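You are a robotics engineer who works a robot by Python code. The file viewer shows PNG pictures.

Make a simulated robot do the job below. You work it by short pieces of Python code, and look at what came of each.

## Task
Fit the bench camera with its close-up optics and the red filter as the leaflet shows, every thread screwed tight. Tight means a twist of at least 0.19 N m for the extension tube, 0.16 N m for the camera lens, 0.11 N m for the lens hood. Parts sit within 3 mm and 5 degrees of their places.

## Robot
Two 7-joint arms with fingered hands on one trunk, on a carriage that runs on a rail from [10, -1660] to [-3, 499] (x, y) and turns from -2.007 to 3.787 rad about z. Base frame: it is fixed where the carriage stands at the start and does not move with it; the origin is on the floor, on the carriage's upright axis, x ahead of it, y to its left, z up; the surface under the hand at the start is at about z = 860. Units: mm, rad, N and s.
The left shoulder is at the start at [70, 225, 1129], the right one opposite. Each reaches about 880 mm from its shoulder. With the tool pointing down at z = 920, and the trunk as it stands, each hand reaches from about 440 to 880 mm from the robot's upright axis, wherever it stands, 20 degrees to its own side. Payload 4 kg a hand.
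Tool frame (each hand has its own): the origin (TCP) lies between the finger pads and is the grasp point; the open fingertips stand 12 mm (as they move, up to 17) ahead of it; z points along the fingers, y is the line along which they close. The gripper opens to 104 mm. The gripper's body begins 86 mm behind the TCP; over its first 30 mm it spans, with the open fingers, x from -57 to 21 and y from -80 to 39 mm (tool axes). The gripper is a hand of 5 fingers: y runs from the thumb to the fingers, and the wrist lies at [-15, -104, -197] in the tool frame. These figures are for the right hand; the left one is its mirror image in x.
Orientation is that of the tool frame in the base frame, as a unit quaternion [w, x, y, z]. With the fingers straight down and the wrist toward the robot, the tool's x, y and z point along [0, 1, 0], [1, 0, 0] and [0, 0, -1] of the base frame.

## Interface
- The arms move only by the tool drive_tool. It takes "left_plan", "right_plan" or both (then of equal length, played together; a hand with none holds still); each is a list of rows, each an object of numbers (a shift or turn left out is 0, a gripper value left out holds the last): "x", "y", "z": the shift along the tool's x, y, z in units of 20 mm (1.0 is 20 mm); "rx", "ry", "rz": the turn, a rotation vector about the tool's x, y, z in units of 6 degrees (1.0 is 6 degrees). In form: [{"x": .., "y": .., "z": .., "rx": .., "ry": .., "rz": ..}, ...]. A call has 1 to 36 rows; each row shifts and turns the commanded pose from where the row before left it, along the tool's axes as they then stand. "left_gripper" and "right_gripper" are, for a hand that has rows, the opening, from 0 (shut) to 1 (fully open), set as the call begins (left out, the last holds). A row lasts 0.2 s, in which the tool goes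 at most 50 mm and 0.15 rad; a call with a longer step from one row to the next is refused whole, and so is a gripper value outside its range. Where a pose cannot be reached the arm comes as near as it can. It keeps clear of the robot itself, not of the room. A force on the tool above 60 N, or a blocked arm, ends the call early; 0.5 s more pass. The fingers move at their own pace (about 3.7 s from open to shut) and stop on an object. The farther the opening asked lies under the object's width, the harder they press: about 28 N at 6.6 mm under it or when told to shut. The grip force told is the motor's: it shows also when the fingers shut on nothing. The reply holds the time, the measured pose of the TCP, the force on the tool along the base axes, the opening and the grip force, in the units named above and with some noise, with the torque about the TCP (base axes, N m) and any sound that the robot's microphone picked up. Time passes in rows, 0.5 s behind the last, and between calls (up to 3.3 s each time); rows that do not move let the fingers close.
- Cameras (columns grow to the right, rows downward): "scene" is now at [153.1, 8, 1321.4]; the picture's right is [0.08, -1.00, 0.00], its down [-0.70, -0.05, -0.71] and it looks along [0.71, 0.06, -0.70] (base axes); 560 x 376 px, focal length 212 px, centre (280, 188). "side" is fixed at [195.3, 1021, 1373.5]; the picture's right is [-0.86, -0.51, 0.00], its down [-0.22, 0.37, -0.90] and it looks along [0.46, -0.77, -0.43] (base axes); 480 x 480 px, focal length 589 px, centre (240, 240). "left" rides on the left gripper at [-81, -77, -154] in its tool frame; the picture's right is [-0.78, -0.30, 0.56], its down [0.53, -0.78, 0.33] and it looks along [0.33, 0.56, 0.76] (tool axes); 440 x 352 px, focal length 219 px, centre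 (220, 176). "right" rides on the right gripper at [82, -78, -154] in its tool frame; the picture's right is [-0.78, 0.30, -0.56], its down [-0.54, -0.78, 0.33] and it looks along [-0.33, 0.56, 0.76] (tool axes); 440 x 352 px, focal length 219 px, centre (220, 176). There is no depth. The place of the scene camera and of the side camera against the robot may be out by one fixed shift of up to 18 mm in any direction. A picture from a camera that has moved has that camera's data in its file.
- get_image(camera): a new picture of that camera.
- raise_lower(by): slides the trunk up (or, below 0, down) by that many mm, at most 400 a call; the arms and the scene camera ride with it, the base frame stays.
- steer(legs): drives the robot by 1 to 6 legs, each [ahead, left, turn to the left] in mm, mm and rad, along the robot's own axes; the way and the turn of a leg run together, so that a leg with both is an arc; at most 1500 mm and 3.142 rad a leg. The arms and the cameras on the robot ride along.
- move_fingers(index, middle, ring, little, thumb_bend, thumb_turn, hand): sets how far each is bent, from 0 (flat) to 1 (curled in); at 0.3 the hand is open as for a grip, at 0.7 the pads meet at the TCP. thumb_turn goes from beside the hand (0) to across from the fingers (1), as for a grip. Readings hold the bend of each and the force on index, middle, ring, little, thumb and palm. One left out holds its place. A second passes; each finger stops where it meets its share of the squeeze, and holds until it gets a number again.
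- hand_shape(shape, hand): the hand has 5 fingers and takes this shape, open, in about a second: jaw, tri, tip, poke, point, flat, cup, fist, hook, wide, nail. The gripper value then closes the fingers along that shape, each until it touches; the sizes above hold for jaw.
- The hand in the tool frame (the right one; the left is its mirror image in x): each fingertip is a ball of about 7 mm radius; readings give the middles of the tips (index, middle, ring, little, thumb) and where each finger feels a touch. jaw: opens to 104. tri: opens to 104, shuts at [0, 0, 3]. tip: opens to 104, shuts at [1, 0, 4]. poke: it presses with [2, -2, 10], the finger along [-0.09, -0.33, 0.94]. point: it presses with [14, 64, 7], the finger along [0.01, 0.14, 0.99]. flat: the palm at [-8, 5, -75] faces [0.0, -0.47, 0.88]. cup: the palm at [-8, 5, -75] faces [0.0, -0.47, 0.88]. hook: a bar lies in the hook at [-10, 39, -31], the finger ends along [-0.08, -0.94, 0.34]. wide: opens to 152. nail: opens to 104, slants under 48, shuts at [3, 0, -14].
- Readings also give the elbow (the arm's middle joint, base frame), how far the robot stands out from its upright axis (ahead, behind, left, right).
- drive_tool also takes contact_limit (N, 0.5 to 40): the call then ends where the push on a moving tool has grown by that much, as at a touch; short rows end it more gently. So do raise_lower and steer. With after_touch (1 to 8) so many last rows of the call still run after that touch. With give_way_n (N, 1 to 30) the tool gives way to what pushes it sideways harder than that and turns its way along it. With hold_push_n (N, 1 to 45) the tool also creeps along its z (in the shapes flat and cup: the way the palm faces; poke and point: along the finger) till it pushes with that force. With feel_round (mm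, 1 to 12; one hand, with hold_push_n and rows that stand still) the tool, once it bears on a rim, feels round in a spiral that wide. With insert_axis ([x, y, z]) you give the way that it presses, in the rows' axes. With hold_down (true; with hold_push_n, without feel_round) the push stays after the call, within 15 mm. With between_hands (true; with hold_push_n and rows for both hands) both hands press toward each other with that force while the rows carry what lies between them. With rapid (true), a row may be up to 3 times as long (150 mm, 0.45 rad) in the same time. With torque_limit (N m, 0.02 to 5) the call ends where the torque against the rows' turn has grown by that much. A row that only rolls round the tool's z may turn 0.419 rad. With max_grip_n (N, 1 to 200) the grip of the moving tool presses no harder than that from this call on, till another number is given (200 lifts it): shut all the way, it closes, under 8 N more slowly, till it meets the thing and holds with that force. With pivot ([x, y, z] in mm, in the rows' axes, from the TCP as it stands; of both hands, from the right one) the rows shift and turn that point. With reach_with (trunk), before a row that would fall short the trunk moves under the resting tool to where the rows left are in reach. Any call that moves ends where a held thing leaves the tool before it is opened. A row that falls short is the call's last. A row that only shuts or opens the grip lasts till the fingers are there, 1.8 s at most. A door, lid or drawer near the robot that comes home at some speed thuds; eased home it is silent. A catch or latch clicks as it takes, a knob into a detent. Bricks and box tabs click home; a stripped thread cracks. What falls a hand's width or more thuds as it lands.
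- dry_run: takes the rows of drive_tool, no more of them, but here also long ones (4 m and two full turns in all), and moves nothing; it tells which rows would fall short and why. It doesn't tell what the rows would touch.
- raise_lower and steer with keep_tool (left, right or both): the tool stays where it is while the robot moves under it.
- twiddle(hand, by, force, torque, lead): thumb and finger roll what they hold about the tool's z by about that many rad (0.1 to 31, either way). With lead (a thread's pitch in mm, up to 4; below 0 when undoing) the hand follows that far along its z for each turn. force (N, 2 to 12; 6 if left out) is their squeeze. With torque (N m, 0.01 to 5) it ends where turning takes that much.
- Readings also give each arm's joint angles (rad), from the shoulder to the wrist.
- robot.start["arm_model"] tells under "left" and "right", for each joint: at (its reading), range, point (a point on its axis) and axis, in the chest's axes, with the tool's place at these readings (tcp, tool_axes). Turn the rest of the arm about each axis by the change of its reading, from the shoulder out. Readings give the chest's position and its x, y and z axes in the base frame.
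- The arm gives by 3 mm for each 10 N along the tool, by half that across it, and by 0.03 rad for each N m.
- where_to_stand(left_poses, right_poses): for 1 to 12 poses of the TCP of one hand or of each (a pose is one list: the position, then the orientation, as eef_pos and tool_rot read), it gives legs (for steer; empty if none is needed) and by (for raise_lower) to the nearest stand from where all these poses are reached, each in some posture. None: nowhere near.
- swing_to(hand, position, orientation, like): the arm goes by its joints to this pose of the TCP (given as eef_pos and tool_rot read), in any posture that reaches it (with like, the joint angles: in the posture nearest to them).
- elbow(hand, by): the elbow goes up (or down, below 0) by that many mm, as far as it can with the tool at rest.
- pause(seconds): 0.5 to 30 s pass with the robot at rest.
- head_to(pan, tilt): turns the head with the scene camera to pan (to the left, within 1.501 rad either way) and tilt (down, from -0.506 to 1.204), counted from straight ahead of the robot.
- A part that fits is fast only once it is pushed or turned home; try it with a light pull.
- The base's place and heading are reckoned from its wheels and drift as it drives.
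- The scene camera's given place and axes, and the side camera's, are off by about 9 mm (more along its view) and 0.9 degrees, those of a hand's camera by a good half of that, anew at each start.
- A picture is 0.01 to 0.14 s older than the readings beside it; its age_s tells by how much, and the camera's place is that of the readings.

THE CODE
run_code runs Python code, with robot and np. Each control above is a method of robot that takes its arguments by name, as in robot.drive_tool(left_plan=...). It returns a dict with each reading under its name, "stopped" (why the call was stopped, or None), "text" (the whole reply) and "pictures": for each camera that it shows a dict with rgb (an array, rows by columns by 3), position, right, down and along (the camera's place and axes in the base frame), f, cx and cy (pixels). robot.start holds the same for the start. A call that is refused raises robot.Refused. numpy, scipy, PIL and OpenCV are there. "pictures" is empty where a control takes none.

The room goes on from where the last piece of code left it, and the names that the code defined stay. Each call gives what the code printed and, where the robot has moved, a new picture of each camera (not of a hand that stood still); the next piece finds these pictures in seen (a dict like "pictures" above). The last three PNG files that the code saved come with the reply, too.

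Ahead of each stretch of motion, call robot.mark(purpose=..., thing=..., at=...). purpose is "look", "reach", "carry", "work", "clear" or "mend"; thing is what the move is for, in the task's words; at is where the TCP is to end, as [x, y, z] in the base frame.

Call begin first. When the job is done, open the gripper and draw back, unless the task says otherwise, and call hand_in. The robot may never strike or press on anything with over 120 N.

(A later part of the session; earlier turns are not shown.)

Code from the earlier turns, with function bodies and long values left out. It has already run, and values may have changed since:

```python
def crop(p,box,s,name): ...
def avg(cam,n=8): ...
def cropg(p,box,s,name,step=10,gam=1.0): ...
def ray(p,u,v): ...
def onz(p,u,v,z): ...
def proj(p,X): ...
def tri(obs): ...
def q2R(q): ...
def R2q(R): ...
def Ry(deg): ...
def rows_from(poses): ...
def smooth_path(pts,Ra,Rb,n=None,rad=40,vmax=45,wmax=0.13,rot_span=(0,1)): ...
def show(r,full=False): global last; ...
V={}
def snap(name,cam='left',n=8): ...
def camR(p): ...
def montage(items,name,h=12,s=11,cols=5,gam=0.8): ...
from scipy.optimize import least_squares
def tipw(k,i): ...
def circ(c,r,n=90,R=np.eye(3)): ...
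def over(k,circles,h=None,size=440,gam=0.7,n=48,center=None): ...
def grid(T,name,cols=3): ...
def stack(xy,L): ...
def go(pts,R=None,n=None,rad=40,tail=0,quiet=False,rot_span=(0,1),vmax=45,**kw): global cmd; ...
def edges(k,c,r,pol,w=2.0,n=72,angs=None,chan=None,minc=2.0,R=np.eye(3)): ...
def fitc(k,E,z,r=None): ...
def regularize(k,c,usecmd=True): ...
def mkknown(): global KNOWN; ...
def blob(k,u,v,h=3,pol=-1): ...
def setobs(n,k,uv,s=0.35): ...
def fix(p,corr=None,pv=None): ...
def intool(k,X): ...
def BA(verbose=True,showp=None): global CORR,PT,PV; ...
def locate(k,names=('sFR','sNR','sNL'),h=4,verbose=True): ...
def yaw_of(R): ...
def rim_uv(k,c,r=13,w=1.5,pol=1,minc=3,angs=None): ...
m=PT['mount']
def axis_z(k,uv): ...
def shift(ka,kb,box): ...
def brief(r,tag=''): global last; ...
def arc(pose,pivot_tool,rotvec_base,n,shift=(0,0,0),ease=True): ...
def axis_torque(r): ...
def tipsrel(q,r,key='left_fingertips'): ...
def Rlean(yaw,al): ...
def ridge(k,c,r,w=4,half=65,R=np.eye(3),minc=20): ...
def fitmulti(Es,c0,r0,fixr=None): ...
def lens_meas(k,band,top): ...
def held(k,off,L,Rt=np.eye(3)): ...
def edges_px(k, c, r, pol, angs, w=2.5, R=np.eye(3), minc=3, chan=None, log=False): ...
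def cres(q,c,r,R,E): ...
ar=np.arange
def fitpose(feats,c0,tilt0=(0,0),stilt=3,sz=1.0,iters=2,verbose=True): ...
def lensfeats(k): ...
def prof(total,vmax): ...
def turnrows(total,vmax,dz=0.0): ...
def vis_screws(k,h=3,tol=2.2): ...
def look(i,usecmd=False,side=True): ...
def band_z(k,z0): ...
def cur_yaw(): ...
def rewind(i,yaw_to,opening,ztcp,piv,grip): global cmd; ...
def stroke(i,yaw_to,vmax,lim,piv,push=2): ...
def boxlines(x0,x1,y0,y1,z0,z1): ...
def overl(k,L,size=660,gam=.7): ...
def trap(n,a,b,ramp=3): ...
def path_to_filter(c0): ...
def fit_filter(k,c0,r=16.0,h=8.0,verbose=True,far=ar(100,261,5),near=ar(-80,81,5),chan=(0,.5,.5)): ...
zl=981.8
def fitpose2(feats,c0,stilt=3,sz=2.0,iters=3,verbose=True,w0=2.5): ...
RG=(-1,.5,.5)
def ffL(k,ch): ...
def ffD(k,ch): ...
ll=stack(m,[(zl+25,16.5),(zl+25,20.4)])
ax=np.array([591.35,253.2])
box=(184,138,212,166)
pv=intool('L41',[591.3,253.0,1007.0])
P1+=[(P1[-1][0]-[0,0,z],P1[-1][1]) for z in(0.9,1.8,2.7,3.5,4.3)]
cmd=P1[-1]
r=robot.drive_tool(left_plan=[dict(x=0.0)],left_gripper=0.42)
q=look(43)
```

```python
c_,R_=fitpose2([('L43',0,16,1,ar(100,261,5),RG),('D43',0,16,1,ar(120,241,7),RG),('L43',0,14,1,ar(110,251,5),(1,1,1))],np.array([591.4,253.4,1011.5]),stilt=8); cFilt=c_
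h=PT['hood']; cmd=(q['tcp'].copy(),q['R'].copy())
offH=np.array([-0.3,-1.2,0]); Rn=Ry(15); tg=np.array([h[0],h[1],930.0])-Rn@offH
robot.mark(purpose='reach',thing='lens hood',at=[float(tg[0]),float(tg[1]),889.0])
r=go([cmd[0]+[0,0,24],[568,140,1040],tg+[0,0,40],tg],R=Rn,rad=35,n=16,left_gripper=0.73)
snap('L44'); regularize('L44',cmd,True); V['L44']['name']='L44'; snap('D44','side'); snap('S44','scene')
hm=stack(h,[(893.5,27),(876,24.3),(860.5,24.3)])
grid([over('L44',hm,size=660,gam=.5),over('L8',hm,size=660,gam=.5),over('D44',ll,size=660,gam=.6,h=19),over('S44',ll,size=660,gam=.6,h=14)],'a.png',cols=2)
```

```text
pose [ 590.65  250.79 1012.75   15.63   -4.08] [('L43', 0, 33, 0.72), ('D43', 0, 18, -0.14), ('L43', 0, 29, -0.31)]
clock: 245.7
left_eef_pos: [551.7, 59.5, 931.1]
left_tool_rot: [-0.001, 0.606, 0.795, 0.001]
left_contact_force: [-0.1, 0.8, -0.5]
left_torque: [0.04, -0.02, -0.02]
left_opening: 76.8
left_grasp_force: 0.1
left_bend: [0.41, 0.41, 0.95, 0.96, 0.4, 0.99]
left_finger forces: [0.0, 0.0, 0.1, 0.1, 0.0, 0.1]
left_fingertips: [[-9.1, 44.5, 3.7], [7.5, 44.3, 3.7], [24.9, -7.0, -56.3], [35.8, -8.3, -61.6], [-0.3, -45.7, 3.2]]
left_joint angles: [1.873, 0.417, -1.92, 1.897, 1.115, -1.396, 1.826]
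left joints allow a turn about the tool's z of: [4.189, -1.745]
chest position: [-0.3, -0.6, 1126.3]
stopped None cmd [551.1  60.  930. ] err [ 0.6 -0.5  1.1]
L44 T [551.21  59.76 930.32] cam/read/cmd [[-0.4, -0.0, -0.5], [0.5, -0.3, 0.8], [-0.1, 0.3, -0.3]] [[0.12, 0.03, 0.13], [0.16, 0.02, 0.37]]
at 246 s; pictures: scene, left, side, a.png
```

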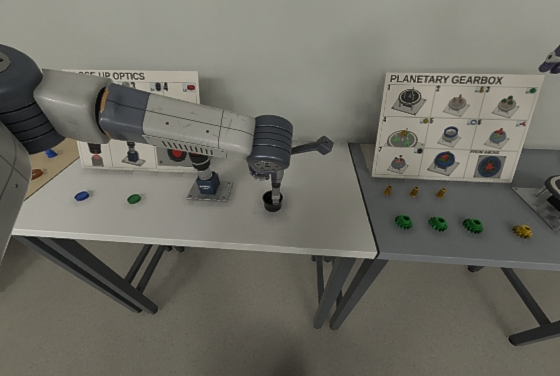

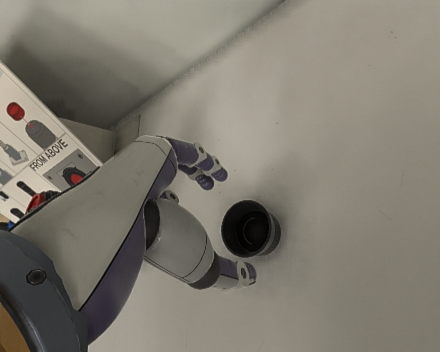

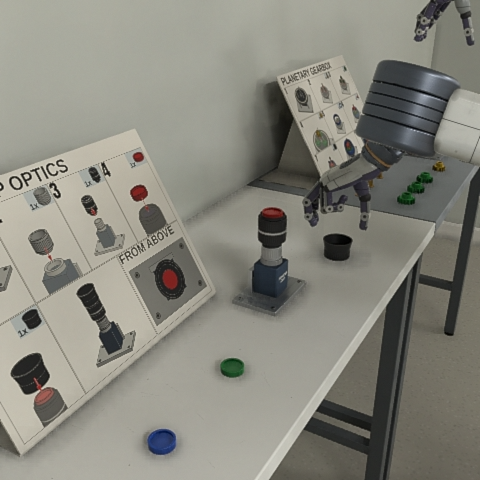

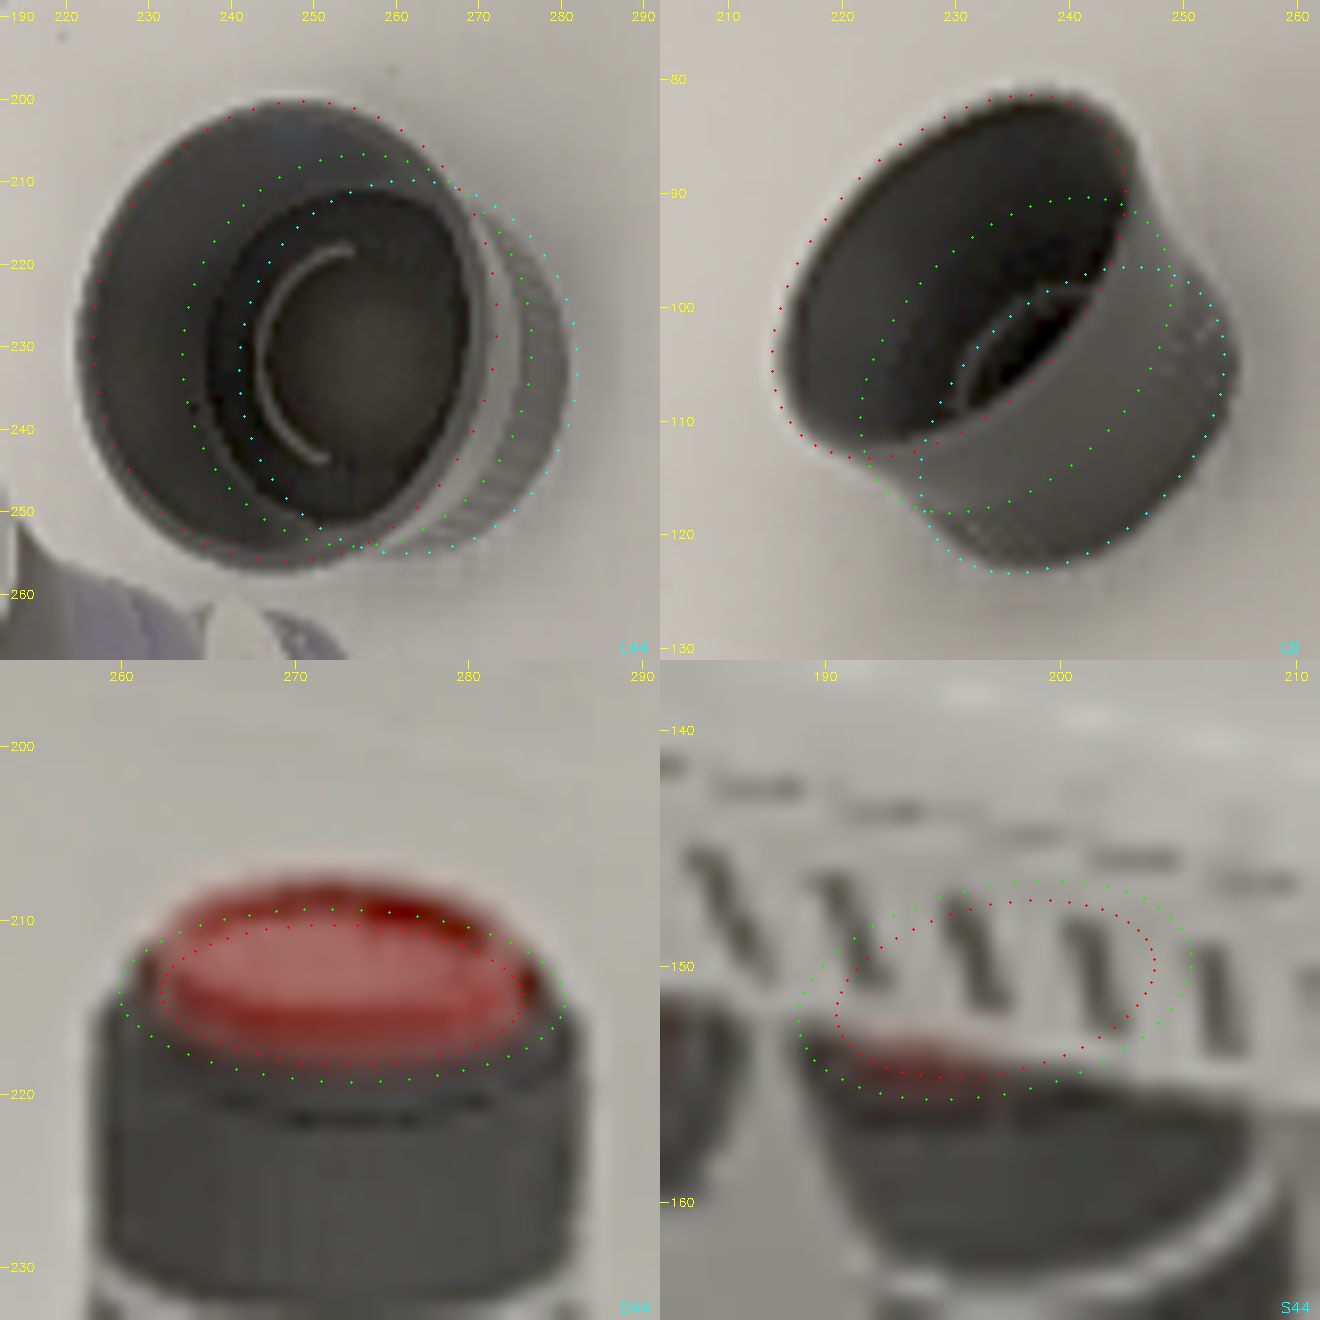

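```python
W=(1/3,1/3,1/3)
c_,R_=fitpose2([('L43',0,16,1,ar(130,200,5),W),('L43',0,16,-1,np.r_[ar(-110,-20,5),ar(70,115,5)],(1,0,0)),('L43',0,15.7,0,ar(-40,60,5),W),('L43',0,13.5,1,ar(110,251,5),W),('D44',0,16,1,ar(110,251,7),W)],np.array([591.4,253.4,1011.3]),stilt=8,w0=1.6); cFilt=c_
fl=stack([591.4,253.4],[(1011.3,16),(1011.3,13.5)])
def fit_hood(ks,c0):
    x=np.array([c0[0],c0[1],893.5,27,860.5,24.3]); Q={k:fix(V[k]) for k in ks}
    for it in range(3):
        Et={k:edges_px(k,np.r_[x[:3]],x[3],1,ar(70,291,5)) for k in ks}; Eb={k:edges_px(k,np.r_[x[:2],x[4]],x[5],1,ar(-60,61,5)) for k in ks}
        f=lambda d: np.concatenate([cres(Q[k],(x+d)[:3],(x+d)[3],np.eye(3),Et[k]) for k in ks]+[cres(Q[k],(x+d)[[0,1,4]],(x+d)[5],np.eye(3),Eb[k]) for k in ks]+[[(x[4]+d[4]-860.7)*2,(x[2]+d[2]-894)*.3]])
        s=least_squares(f,np.zeros(6),loss='soft_l1',f_scale=.2); x=x+s.x
    print(ks,x,np.median(np.abs(s.fun))); return x
fit_hood(['L44'],h); xh=fit_hood(['L44','D44'],h); fit_hood(['L44','L8','L13','D44','L16'],h)
hm=stack(xh,[(xh[2],xh[3]),(xh[4],xh[5])])
grid([over('L43',fl,size=660,gam=.6,h=28),over('D44',fl,size=660,gam=.6,h=17),over('L44',hm,size=660,gam=.5),over('D44',hm,size=660,gam=.5)],'a.png',cols=2)
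```

```text
pose [ 591.59  253.16 1012.09    1.58   -1.26] [('L43', 0, 14, 0.75), ('L43', 0, 27, 0.72), ('L43', 0, 10, -0.11), ('L43', 0, 29, -0.24), ('D44', 0, 21, -0.09)]
['L44'] [549.65  60.93 894.02  27.85 860.7   24.58] 0.038038987346171324
['L44', 'D44'] [549.59  60.85 893.91  27.86 861.19  24.58] 0.12417261416501099
['L44', 'L8', 'L13', 'D44', 'L16'] [549.5   60.85 894.36  27.82 861.48  24.63] 0.24468926452615672
at 246 s; pictures: a.png
```

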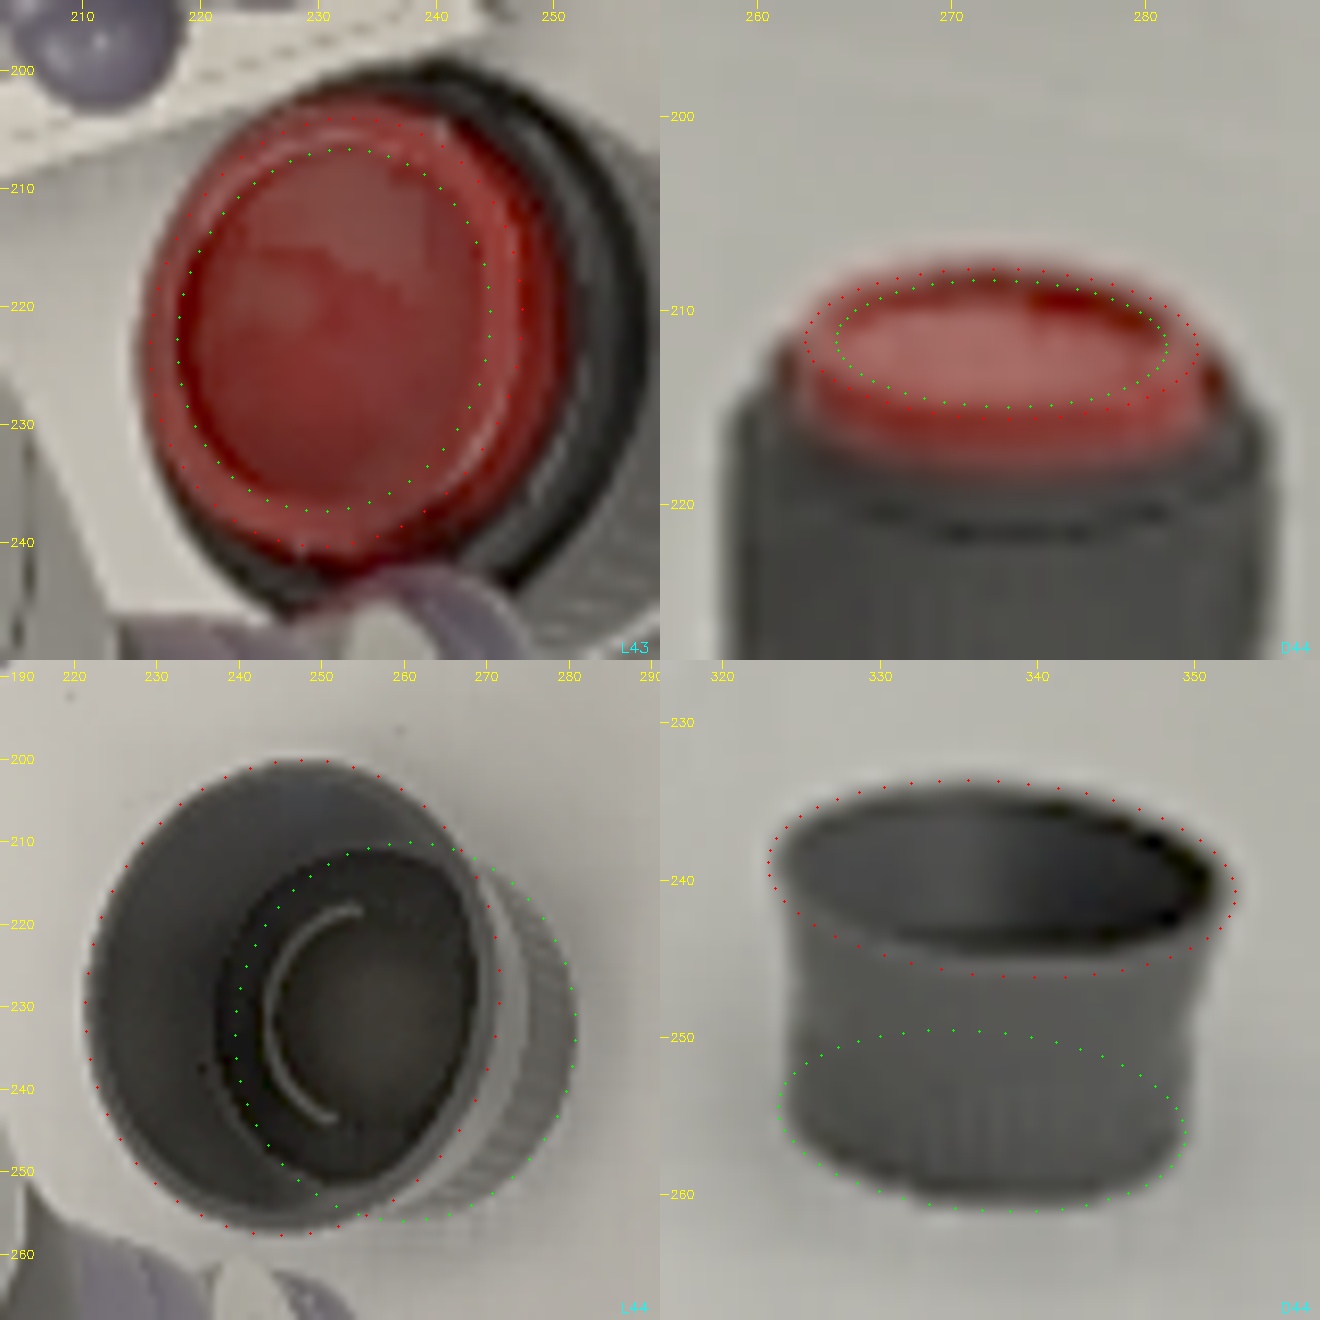

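```python
q=fix(V['L44']); cmd=(q['tcp'].copy(),q['R'].copy())
offH=np.array([-0.4,-1.4,0])
r=go([np.array([xh[0],xh[1],889.0])-Rn@offH],R=Rn,n=6)
snap('L45'); regularize('L45',cmd,True); V['L45']['name']='L45'
HH=33.3
def hoodL(k,top=np.r_[ar(75,190,5)],bot=ar(-45,61,5)): return [(k,0,27.85,1,top,W),(k,-HH,24.58,1,bot,W)]
c_,R_=fitpose2(hoodL('L45'),np.array([xh[0],xh[1],894.0]),stilt=0.05,sz=0.05); d=intool('L45',c_)-offH; print(d)
if np.abs(d[:2]).max()<2:
    r=robot.drive_tool(left_plan=[dict(x=d[0]/20,y=d[1]/20)]+[dict(x=0.0)]*5,left_gripper=0.0,max_grip_n=7); brief(r,'grip'); print(r.get('left_touch'),r['left_fingertips'])
    snap('L46'); regularize('L46',cmd,False); V['L46']['name']='L46'; snap('D46','side')
    grid([over('L45',hm,size=660,gam=.5),over('L46',hm,size=660,gam=.5),over('D46',hm,size=660,gam=.5,h=25)],'a.png',cols=2)
```

```text
clock: 247.4
left_eef_pos: [551.0, 60.5, 887.3]
left_tool_rot: [-0.001, 0.61, 0.792, 0.0]
left_contact_force: [-0.5, 0.0, 0.1]
left_torque: [-0.02, -0.02, -0.01]
left_opening: 76.8
left_grasp_force: 0.1
left_bend: [0.41, 0.41, 0.95, 0.96, 0.4, 0.99]
left_finger forces: [0.1, 0.1, 0.0, 0.0, 0.0, 0.0]
left_fingertips: [[-9.1, 44.5, 3.7], [7.5, 44.3, 3.7], [24.9, -7.0, -56.3], [35.8, -8.3, -61.6], [-0.3, -45.7, 3.2]]
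left_joint angles: [1.794, 0.414, -1.958, 1.895, 1.021, -1.365, 1.866]
left joints allow a turn about the tool's z of: [4.189, -1.571]
chest position: [-0.5, -0.6, 1126.3]
stopped None cmd [550.8  61.6 889. ] err [ 0.2 -1.1 -1.7]
L45 T [550.87  61.25 888.47] cam/read/cmd [[-0.1, 0.4, 0.6], [0.1, -0.7, -1.2], [-0.0, 0.4, 0.5]] [[0.02, 0.04, -0.37], [0.07, 0.09, -0.21]]
pose [549.74  60.42 893.99   0.     0.  ] [('L45', 0, 23, -0.08), ('L45', -33.3, 22, -0.08)]
[-0.11  0.1  -5.52]
grip t 250.2 pos [551.1, 60.4, 887.3] yaw 14.8 F [0.7, -0.6, 0.4] T [0.0, -0.02, -0.04] open 44.1 ff [3.6, 3.3, 0.1, 0.1, 7.3, 0.0] tips [-9.5, 26.3, 4.7] [-0.6, -34.9, 3.8] []
[[-7.5, 21.8, 2.8], [6.9, 21.1, 3.2], None, None, [1.2, -30.0, 2.1]] [[-9.5, 26.3, 4.7], [8.3, 27.1, 3.8], [25.8, -6.2, -64.6], [36.0, -7.3, -71.2], [-0.6, -34.9, 3.8]]
L46 T [551.05  60.95 888.21] cam/read/cmd [[-0.1, 0.5, 0.9], [0.1, -0.5, -0.9]] [[0.02, 0.03, -0.37], [0.07, 0.09, -0.21]]
at 250 s; pictures: scene, left, side, a.png
```

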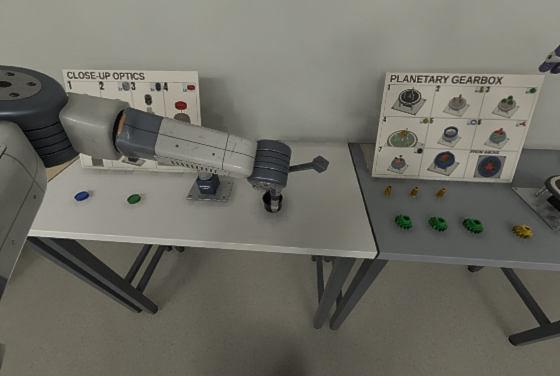

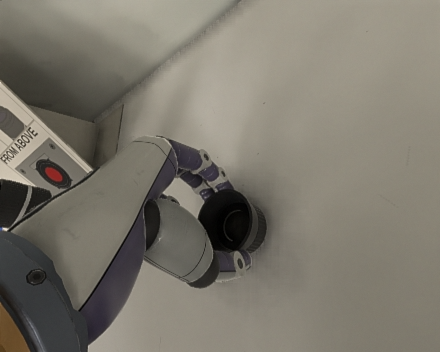

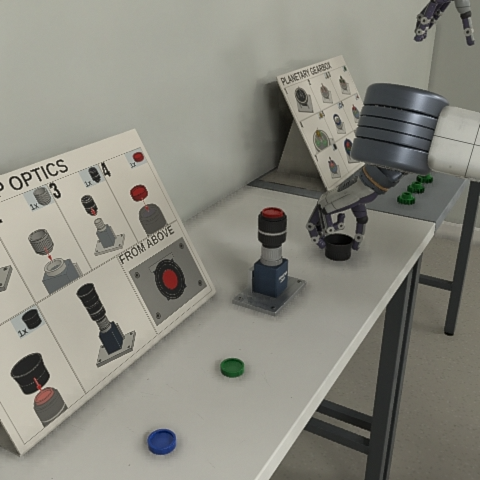

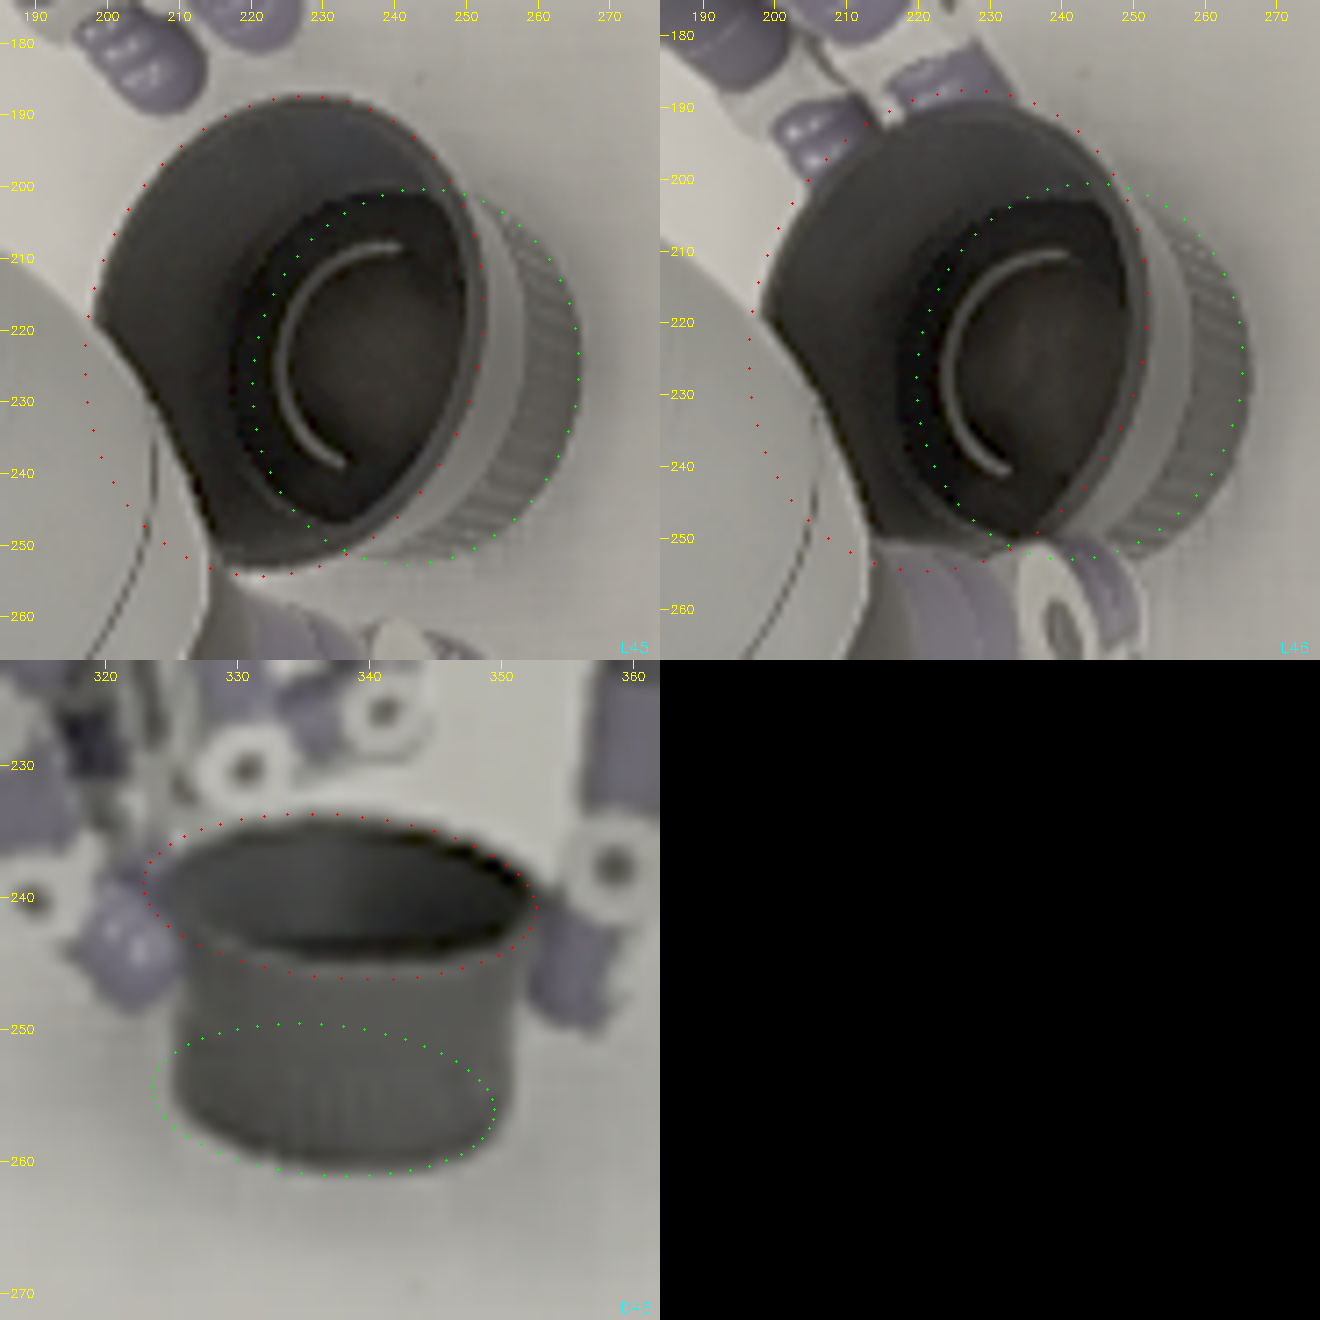

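```python
q=fix(V['L46']); cmd=(q['tcp'].copy(),q['R'].copy())
c_,R_=fitpose2(hoodL('L46',top=np.r_[ar(75,100,4),ar(150,190,4)],bot=ar(-35,61,5)),np.array([xh[0]-2,xh[1]-.5,894.0]),stilt=3,sz=0.3); topH=intool('L46',c_); print(topH)
offH=np.r_[topH[:2],0]; Rn=Ry(85); tg=np.array([ax[0],ax[1],1047.0])-Rn@offH
P_=smooth_path([cmd[0],cmd[0]+[0,10,178],tg+[0,0,19],tg],cmd[1],Rn,n=22,rad=70,rot_span=(0.1,0.93))
print([p_[0].round(0).tolist() for p_ in P_[6:]])
dr=robot.dry_run(left_plan=rows_from(P_)+[dict(z=0.8)]+[dict(rz=20/6)]*10); print(dr['text'])
if dr['text'].startswith('every row'):
    robot.mark(purpose='carry',thing='lens hood',at=[float(tg[0]),float(tg[1]),1033.0])
    r=robot.drive_tool(left_plan=rows_from(P_)); cmd=P_[-1]; brief(r)
    q=look(47,True); snap('S47','scene')
    hh=held('L47',topH,[(0,27.85),(HH,24.58)])
    grid([over('L47',hh+ll[1:],size=660,gam=.5),over('D47',hh+ll[1:],size=660,gam=.5),over('S47',hh+ll[1:],size=660,gam=.5)],'a.png',cols=2)
```

```text
pose [548.02  60.33 894.37  -0.57   0.7 ] [('L46', 0, 17, 0.01), ('L46', -33.3, 20, 0.02)]
[ 0.18 -3.09 -6.15]
[[551.0, 64.0, 949.0], [551.0, 65.0, 969.0], [551.0, 67.0, 991.0], [551.0, 69.0, 1014.0], [553.0, 78.0, 1037.0], [556.0, 95.0, 1055.0], [561.0, 117.0, 1064.0], [566.0, 141.0, 1066.0], [571.0, 164.0, 1066.0], [576.0, 185.0, 1066.0], [580.0, 205.0, 1066.0], [584.0, 222.0, 1065.0], [587.0, 237.0, 1062.0], [590.0, 248.0, 1059.0], [591.0, 255.0, 1054.0], [592.0, 256.0, 1049.0], [592.0, 256.0, 1047.0]]
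every row is in reach
left fingertips at the last pose, as now bent (base frame): [[572.0, 237.0, 1027.0], [588.0, 230.0, 1027.0], [616.0, 252.0, 1096.0], [626.0, 248.0, 1101.0], [606.0, 289.0, 1028.0]]
 t 254.9 pos [591.1, 257.1, 1046.8] yaw 85.1 F [-0.4, -0.7, -0.5] T [-0.01, 0.02, -0.02] open 44.2 ff [3.7, 3.3, 0.0, 0.0, 7.3, 0.0] tips [-9.5, 26.3, 4.7] [-0.6, -34.9, 3.8] []
L47 T [ 590.62  256.92 1047.04] cam/read/cmd [[-1.7, 0.5, 0.3], [0.5, 0.2, -0.2], [1.2, -0.7, -0.0]] [[0.18, -0.27, -0.05], [0.1, -0.23, 0.07]]
('sNR', 'sFL', 'sFR')
locate L47 [-0.48  1.5  -0.07  0.01  0.02 -0.03] [-0.27 -0.07  0.13  0.11  0.05 -0.05] tcp [ 590.13  258.42 1046.97] mount in tool [ -1.36  -5.51 116.09]
at 255 s; pictures: scene, left, side, a.png
```

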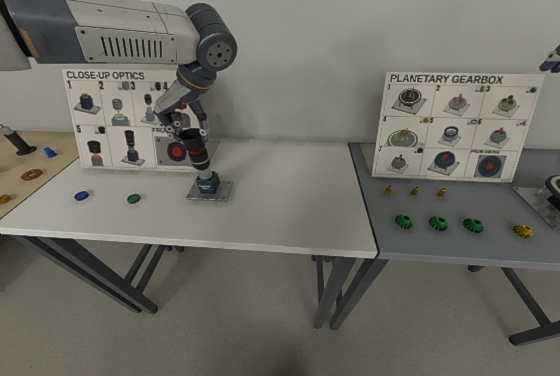

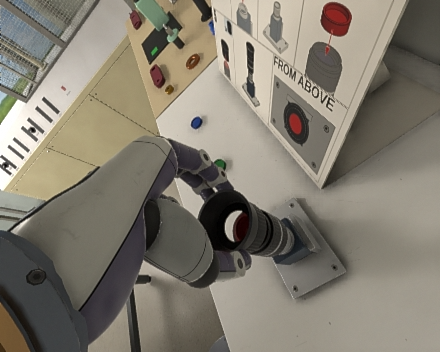

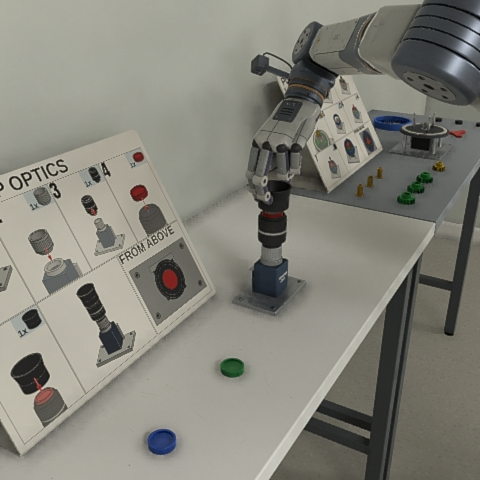

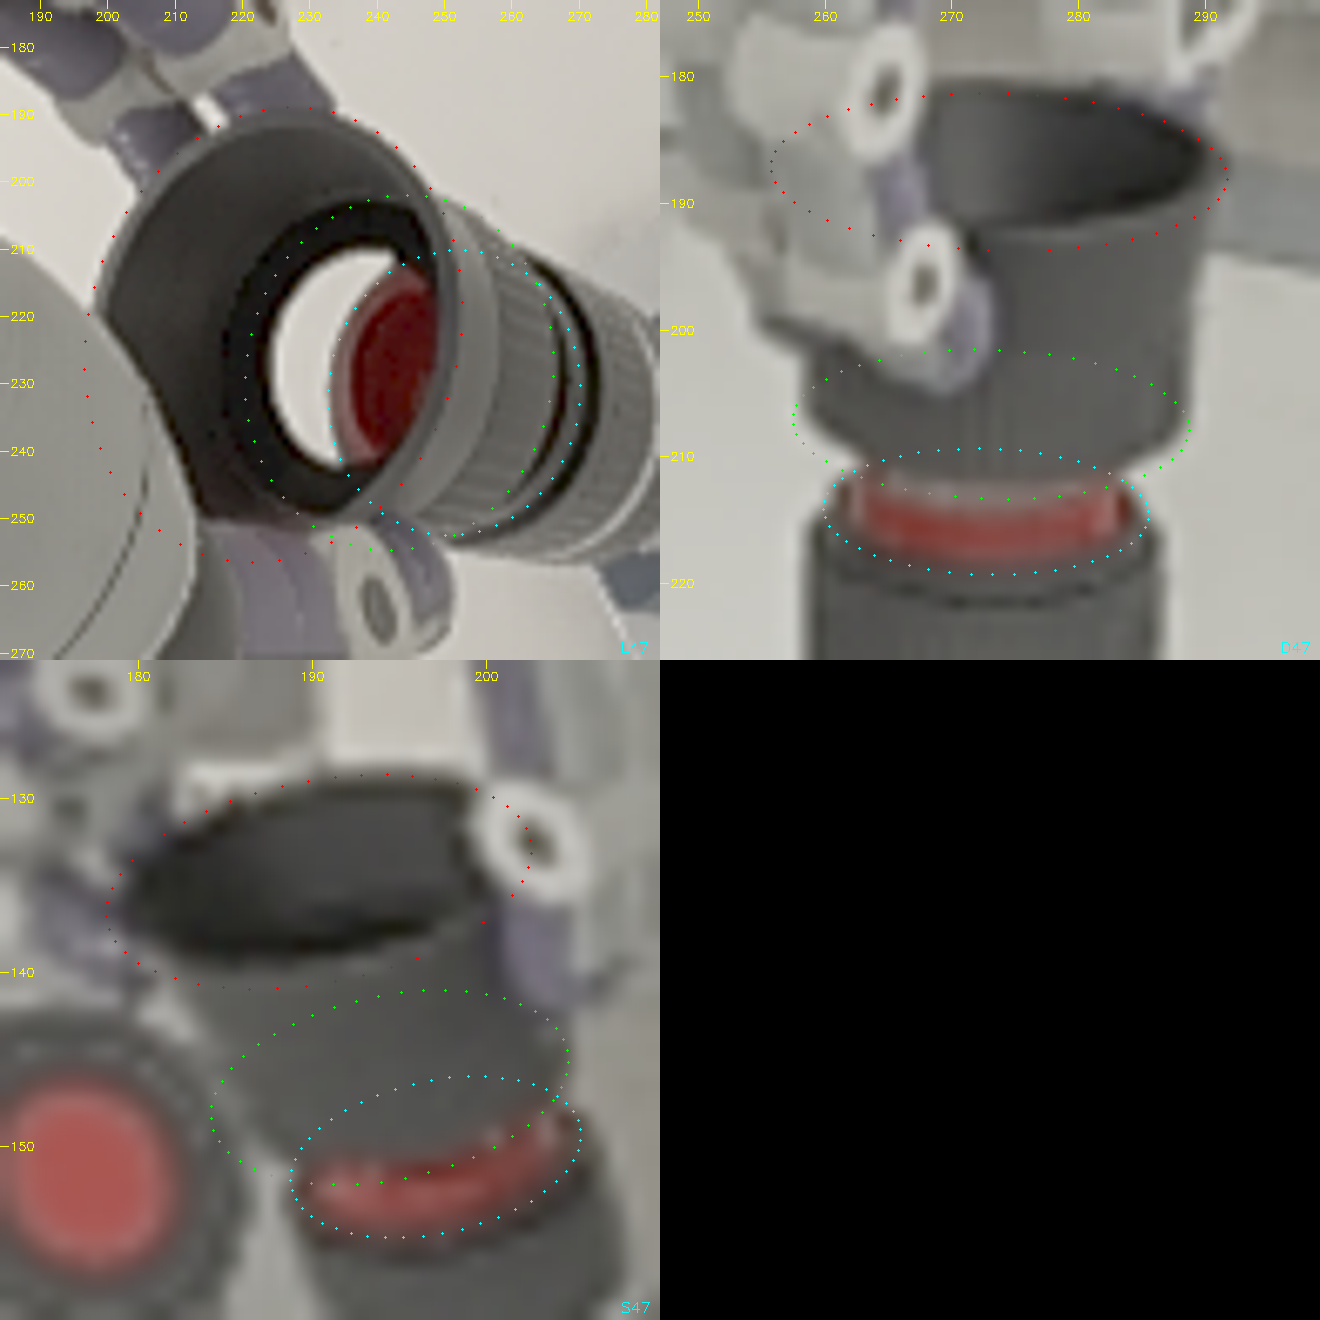

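```python
def hoodall(i,bot=True):
    L_,D_,S_='L%s'%i,'D%s'%i,'S%s'%i
    f=[(L_,0,27.85,1,np.r_[ar(62,100,4),ar(146,190,4)],W),(D_,0,27.5,1,np.r_[ar(75,110,5),ar(140,200,5)],W)]
    if bot: f+=[(L_,-HH,24.58,-1,ar(-35,50,5),W),(D_,-HH,24.3,1,np.r_[ar(-85,-42,4),ar(44,86,4)],W)]
    if S_ in V: f+=[(S_,0,27.5,1,ar(130,215,6),W)]+([(S_,-HH,24.3,1,ar(-88,-55,5),W)] if bot else [])
    return f
def lensall(i): return [('L%s'%i,0.07,23.12,0,ar(-45,71,4)),('L%s'%i,22.28,22.78,1,ar(-25,51,4)),('L%s'%i,-18.77,22.65,1,ar(-45,61,4)),('D%s'%i,0,23.1,0,ar(-65,66,5))]
cH,RH=fitpose2(hoodall(47),q['tcp']+q['R']@topH); print(intool('L47',cH),'bottom',cH+RH@[0,0,-HH])
cL,_=fitpose(lensall(47),np.array([m[0],m[1],zl]),stilt=0.05,sz=0.15)
hh=[(cH+RH@[0,0,z],r_,RH) for z,r_ in((0,27.85),(-HH,24.58))]; l2=stack(cL,[(zl+25,20.4),(zl,23.1)])
grid([over('L47',hh+l2,size=660,gam=.5),over('D47',hh+l2,size=660,gam=.5),over('S47',hh+l2,size=660,gam=.5)],'a.png',cols=2)
```

```text
pose [ 589.9   254.54 1054.65   -1.51   -0.78] [('L47', 0, 21, -0.0), ('D47', 0, 19, -0.07), ('L47', -33.3, 17, -0.14), ('D47', -33.3, 22, -0.08), ('S47', 0, 15, -0.08), ('S47', -33.3, 7, -0.97)]
[-0.12 -3.87 -7.69] bottom [ 590.35  253.66 1021.37]
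pose [591.5  253.72 981.93  -0.01   0.01] [('L47', 0.07, 24, -0.01), ('L47', 22.28, 19, -0.04), ('L47', -18.77, 26, 0.02), ('D47', 0, 26, -0.08)]
at 255 s; pictures: a.png
```

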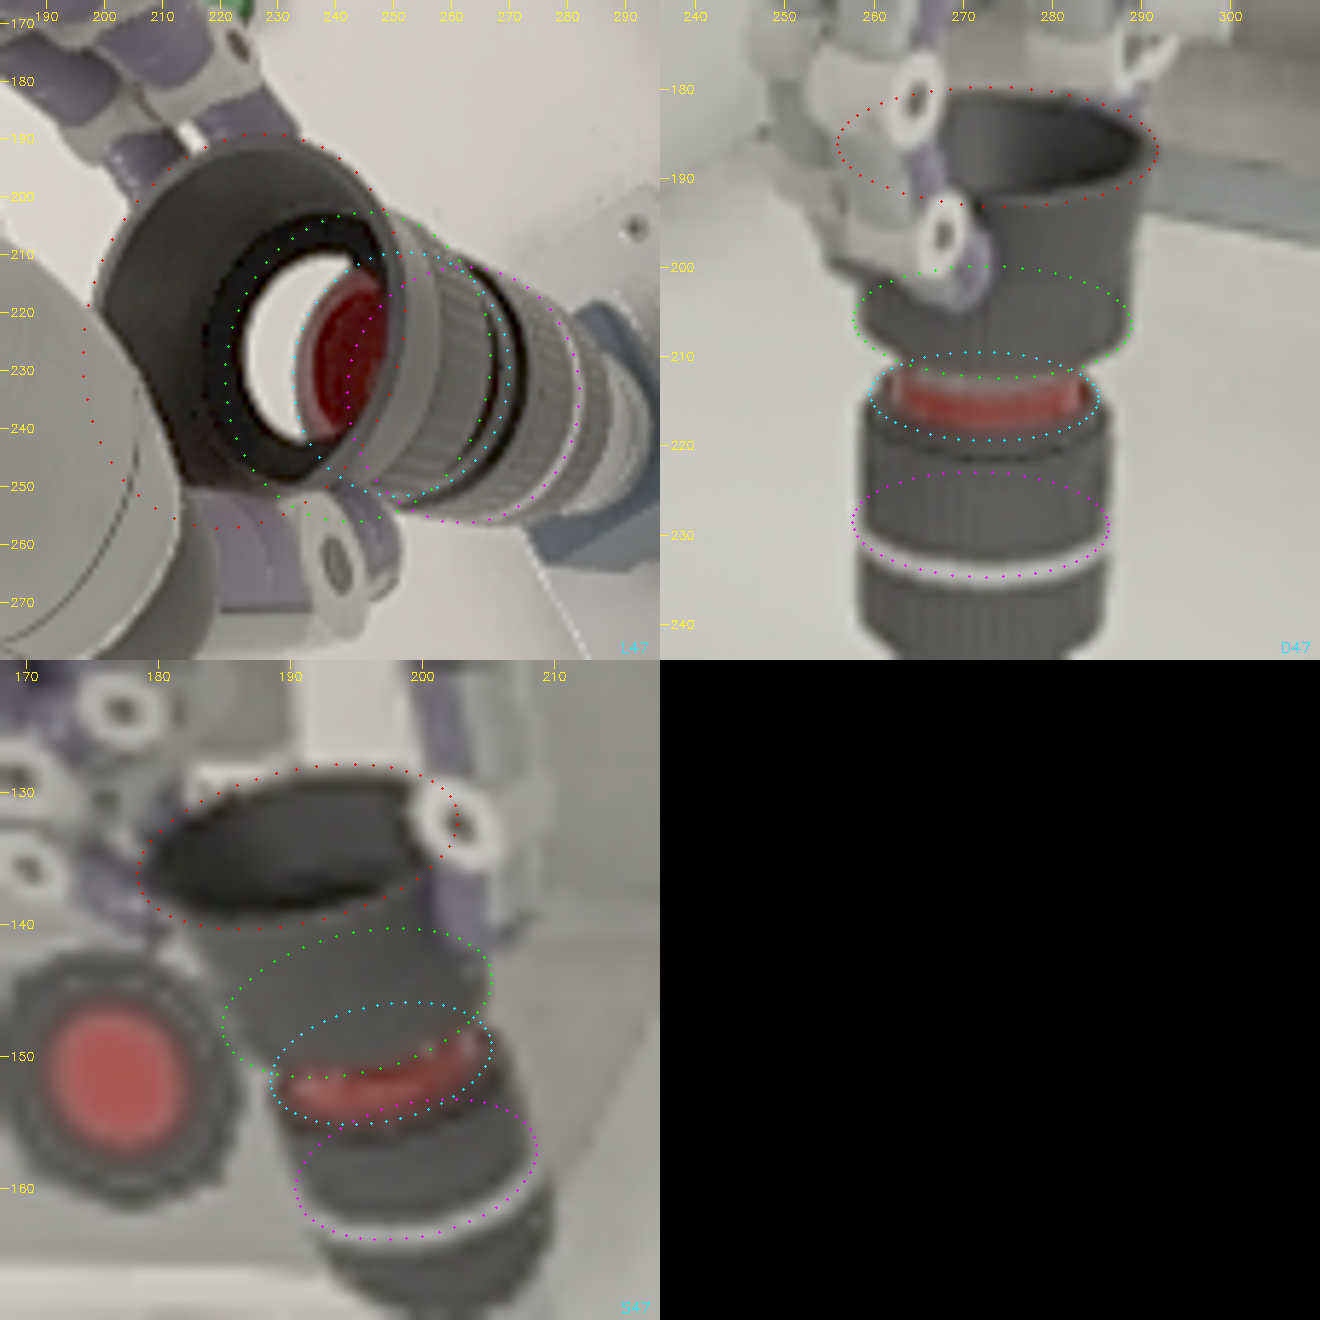

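```python
q=fix(V['L47']); cmd=(q['tcp'].copy(),q['R'].copy())
botH=intool('L47',cH+RH@[0,0,-HH]); topH=intool('L47',cH)
r=go([np.r_[cL[:2],1009.5]-Rn@botH],R=Rn,n=4)
q=look(48,True); snap('S48','scene')
fe=[f for f in hoodall(48) if not(f[0][0]=='S' and f[1]<0)]
fe=[(f[0],f[1],f[2],f[3],np.r_[ar(-88,-66,4),ar(68,89,4)],f[5]) if (f[0][0]=='D' and f[1]<0) else f for f in fe]
cH,RH=fitpose2(fe,q['tcp']+q['R']@topH,w0=1.6); print(intool('L48',cH),'bottom',cH+RH@[0,0,-HH],'by grip',q['tcp']+q['R']@botH)
fl_=lensall(48); cL,_=fitpose([fl_[0],fl_[2],fl_[3]],np.array([m[0],m[1],zl]),stilt=0.05,sz=0.15)
hh=[(cH+RH@[0,0,z],r_,RH) for z,r_ in((0,27.85),(-HH,24.58))]; l2=stack(cL,[(zl,23.1)])
grid([over('L48',hh+l2,size=660,gam=.5),over('D48',hh+l2,size=660,gam=.5)],'a.png',cols=2)
```

```text
clock: 256.0
left_eef_pos: [592.6, 256.6, 1035.0]
left_tool_rot: [0.003, 0.043, 0.999, -0.001]
left_contact_force: [0.2, -0.5, 0.0]
left_torque: [-0.01, 0.04, -0.01]
left_opening: 44.2
left_grasp_force: 6.5
left_bend: [0.56, 0.55, 1.0, 1.0, 0.5, 1.0]
left_finger forces: [3.6, 3.4, 0.0, 0.0, 7.2, 0.0]
left_fingertips: [[-9.5, 26.3, 4.7], [8.3, 27.1, 3.8], [25.0, -5.0, -66.4], [37.4, -6.3, -70.0], [-0.6, -34.9, 3.8]]
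left_touch: [[-8.5, 20.8, 3.9], [7.0, 20.9, 3.5], -, -, [0.8, -29.9, 2.0]]
left_joint angles: [2.143, 0.49, -2.135, 1.487, 1.616, -1.801, 2.278]
left joints allow a turn about the tool's z of: [4.014, -1.222]
chest position: [-0.3, 0.4, 1125.7]
stopped None cmd [ 591.3  258.5 1035.1] err [ 1.3 -1.9 -0.1]
L48 T [ 591.4   257.73 1035.41] cam/read/cmd [[-1.1, 0.3, 0.7], [1.2, -1.1, -0.4], [-0.1, 0.8, -0.3]] [[-0.31, -0.28, -0.07], [-0.13, -0.34, 0.07]]
('sNR', 'sFL', 'sFR')
locate L48 [ 0.25 -0.27  0.24 -0.01  0.   -0.03] [-0.37  0.    0.1   0.02  0.18 -0.02] tcp [ 591.65  257.46 1035.64] mount in tool [  0.35  -4.17 104.78]
pose [ 591.14  254.19 1042.69   -1.7    -0.82] [('L48', 0, 21, -0.0), ('D48', 0, 19, 0.07), ('L48', -33.3, 17, -0.09), ('D48', -33.3, 12, -0.12), ('S48', 0, 15, 0.01)]
[ 0.2  -3.32 -7.03] bottom [ 591.62  253.21 1009.4 ] by grip [ 591.9   252.58 1010.06]
pose [591.53 253.09 981.8    0.     0.01] [('L48', 0.07, 25, 0.03), ('L48', -18.77, 26, -0.08), ('D48', 0, 26, -0.01)]
at 256 s; pictures: scene, left, side, a.png
```

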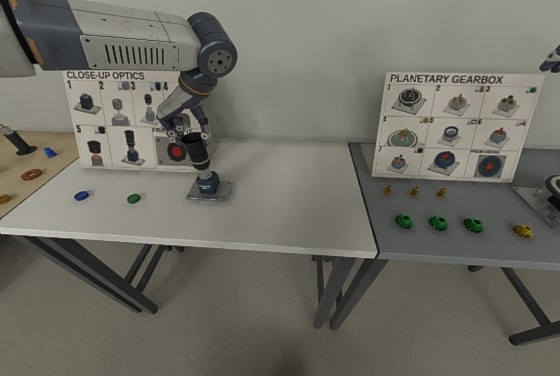

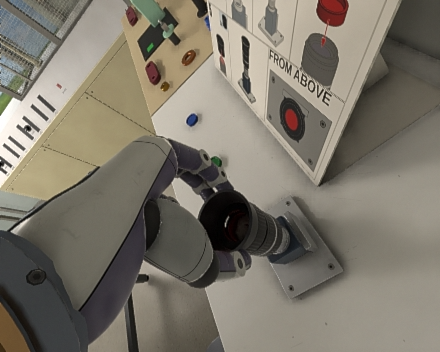

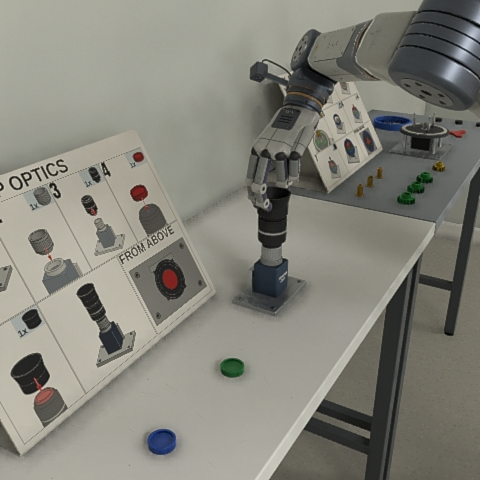

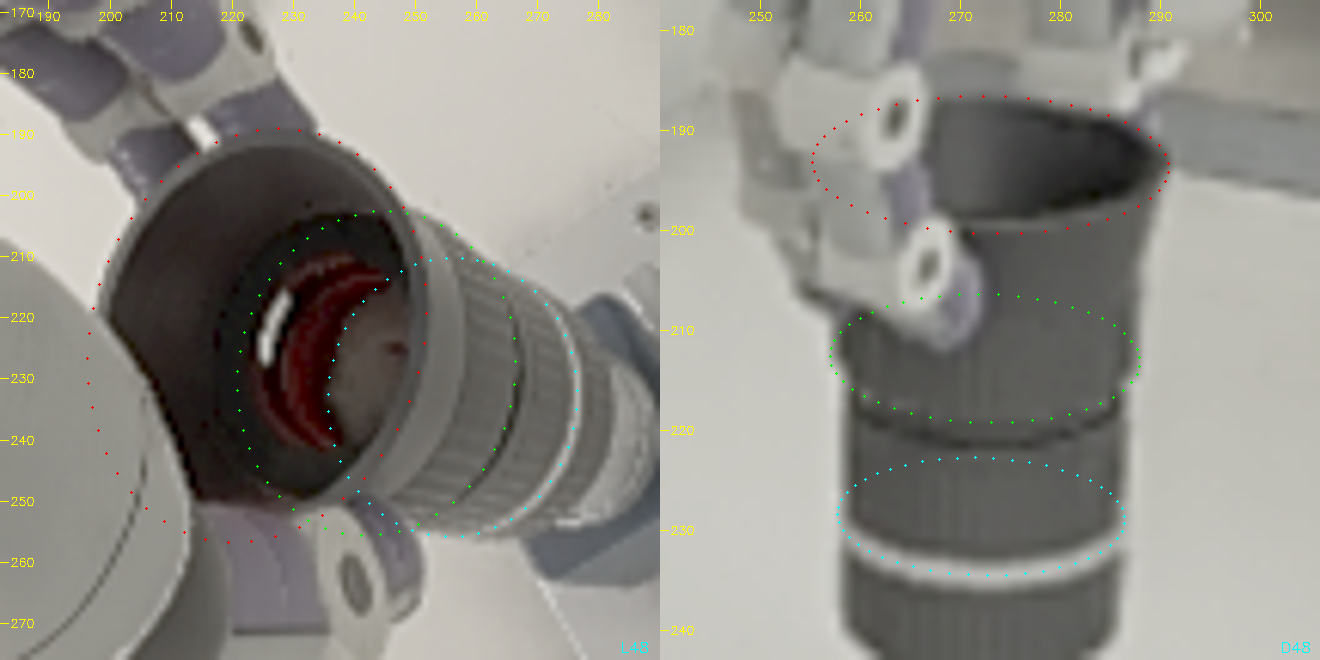

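```python
q=fix(V['L48']); cmd=(q['tcp'].copy(),q['R'].copy()); botH=intool('L48',cH+RH@[0,0,-HH]); topH=intool('L48',cH)
P1=arc(cmd,botH,np.radians([0.6,0.4,0]),1,shift=[-0.15,0.05,-0.6],ease=False)
P1+=[(P1[-1][0]-[0,0,0.8*j],P1[-1][1]) for j in range(1,13)]
r=robot.drive_tool(left_plan=rows_from(P1),contact_limit=3.0); brief(r)
q=look(49); snap('S49','scene')
cH,RH=fitpose2(hoodall(49,False)+[('L49',0,25.9,1,ar(-25,60,5),W)],q['tcp']+q['R']@topH,w0=1.6); print(intool('L49',cH),'bottom',cH+RH@[0,0,-HH])
c2,R2=fitpose2(hoodall(48,False)+[('L48',0,25.9,1,ar(-25,60,5),W)],fix(V['L48'])['tcp']+fix(V['L48'])['R']@topH,w0=1.6)
hh=[(cH+RH@[0,0,z],r_,RH) for z,r_ in((0,27.85),)]
grid([over('L49',hh+l2,size=660,gam=.5),over('D49',hh+l2,size=660,gam=.5)],'a.png',cols=2)
```

```text
t 257.9 pos [591.0, 256.2, 1032.7] yaw 85.1 F [0.1, 1.3, 0.4] T [0.02, 0.02, 0.01] open 44.1 ff [3.9, 3.4, 0.0, 0.0, 7.0, 0.0] tips [-9.5, 26.3, 4.7] [-0.6, -34.9, 3.8] ["stopped in row 7 (left hand): the force on the tool changed by as much as was asked; the commanded pose now lies on the row's line, as far along as the tool got"]
L49 T [ 591.18  255.97 1033.35] cam/read/cmd [[0.2, -0.2, 0.7], [-0.2, 0.2, -0.7]] [[0.35, 0.46, -0.07], [0.41, 0.54, 0.1]]
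('sNR', 'sFL', 'sFR')
locate L49 [ 0.6   1.09 -0.03  0.01 -0.   -0.02] [-0.34 -0.07  0.08  0.09  0.18 -0.06] tcp [ 591.78  257.07 1033.32] mount in tool [ -0.44  -4.42 102.44]
pose [ 591.11  254.01 1040.02   -0.58   -0.61] [('L49', 0, 21, 0.08), ('D49', 0, 19, 0.08), ('S49', 0, 15, -0.0), ('L49', 0, 17, -0.0)]
[ 0.43 -3.08 -6.7 ] bottom [ 591.47  253.68 1006.72]
pose [ 591.05  254.16 1042.63   -1.6    -1.43] [('L48', 0, 21, 0.01), ('D48', 0, 19, -0.02), ('S48', 0, 15, 0.01), ('L48', 0, 17, -0.09)]
at 258 s; pictures: scene, side, a.png
```

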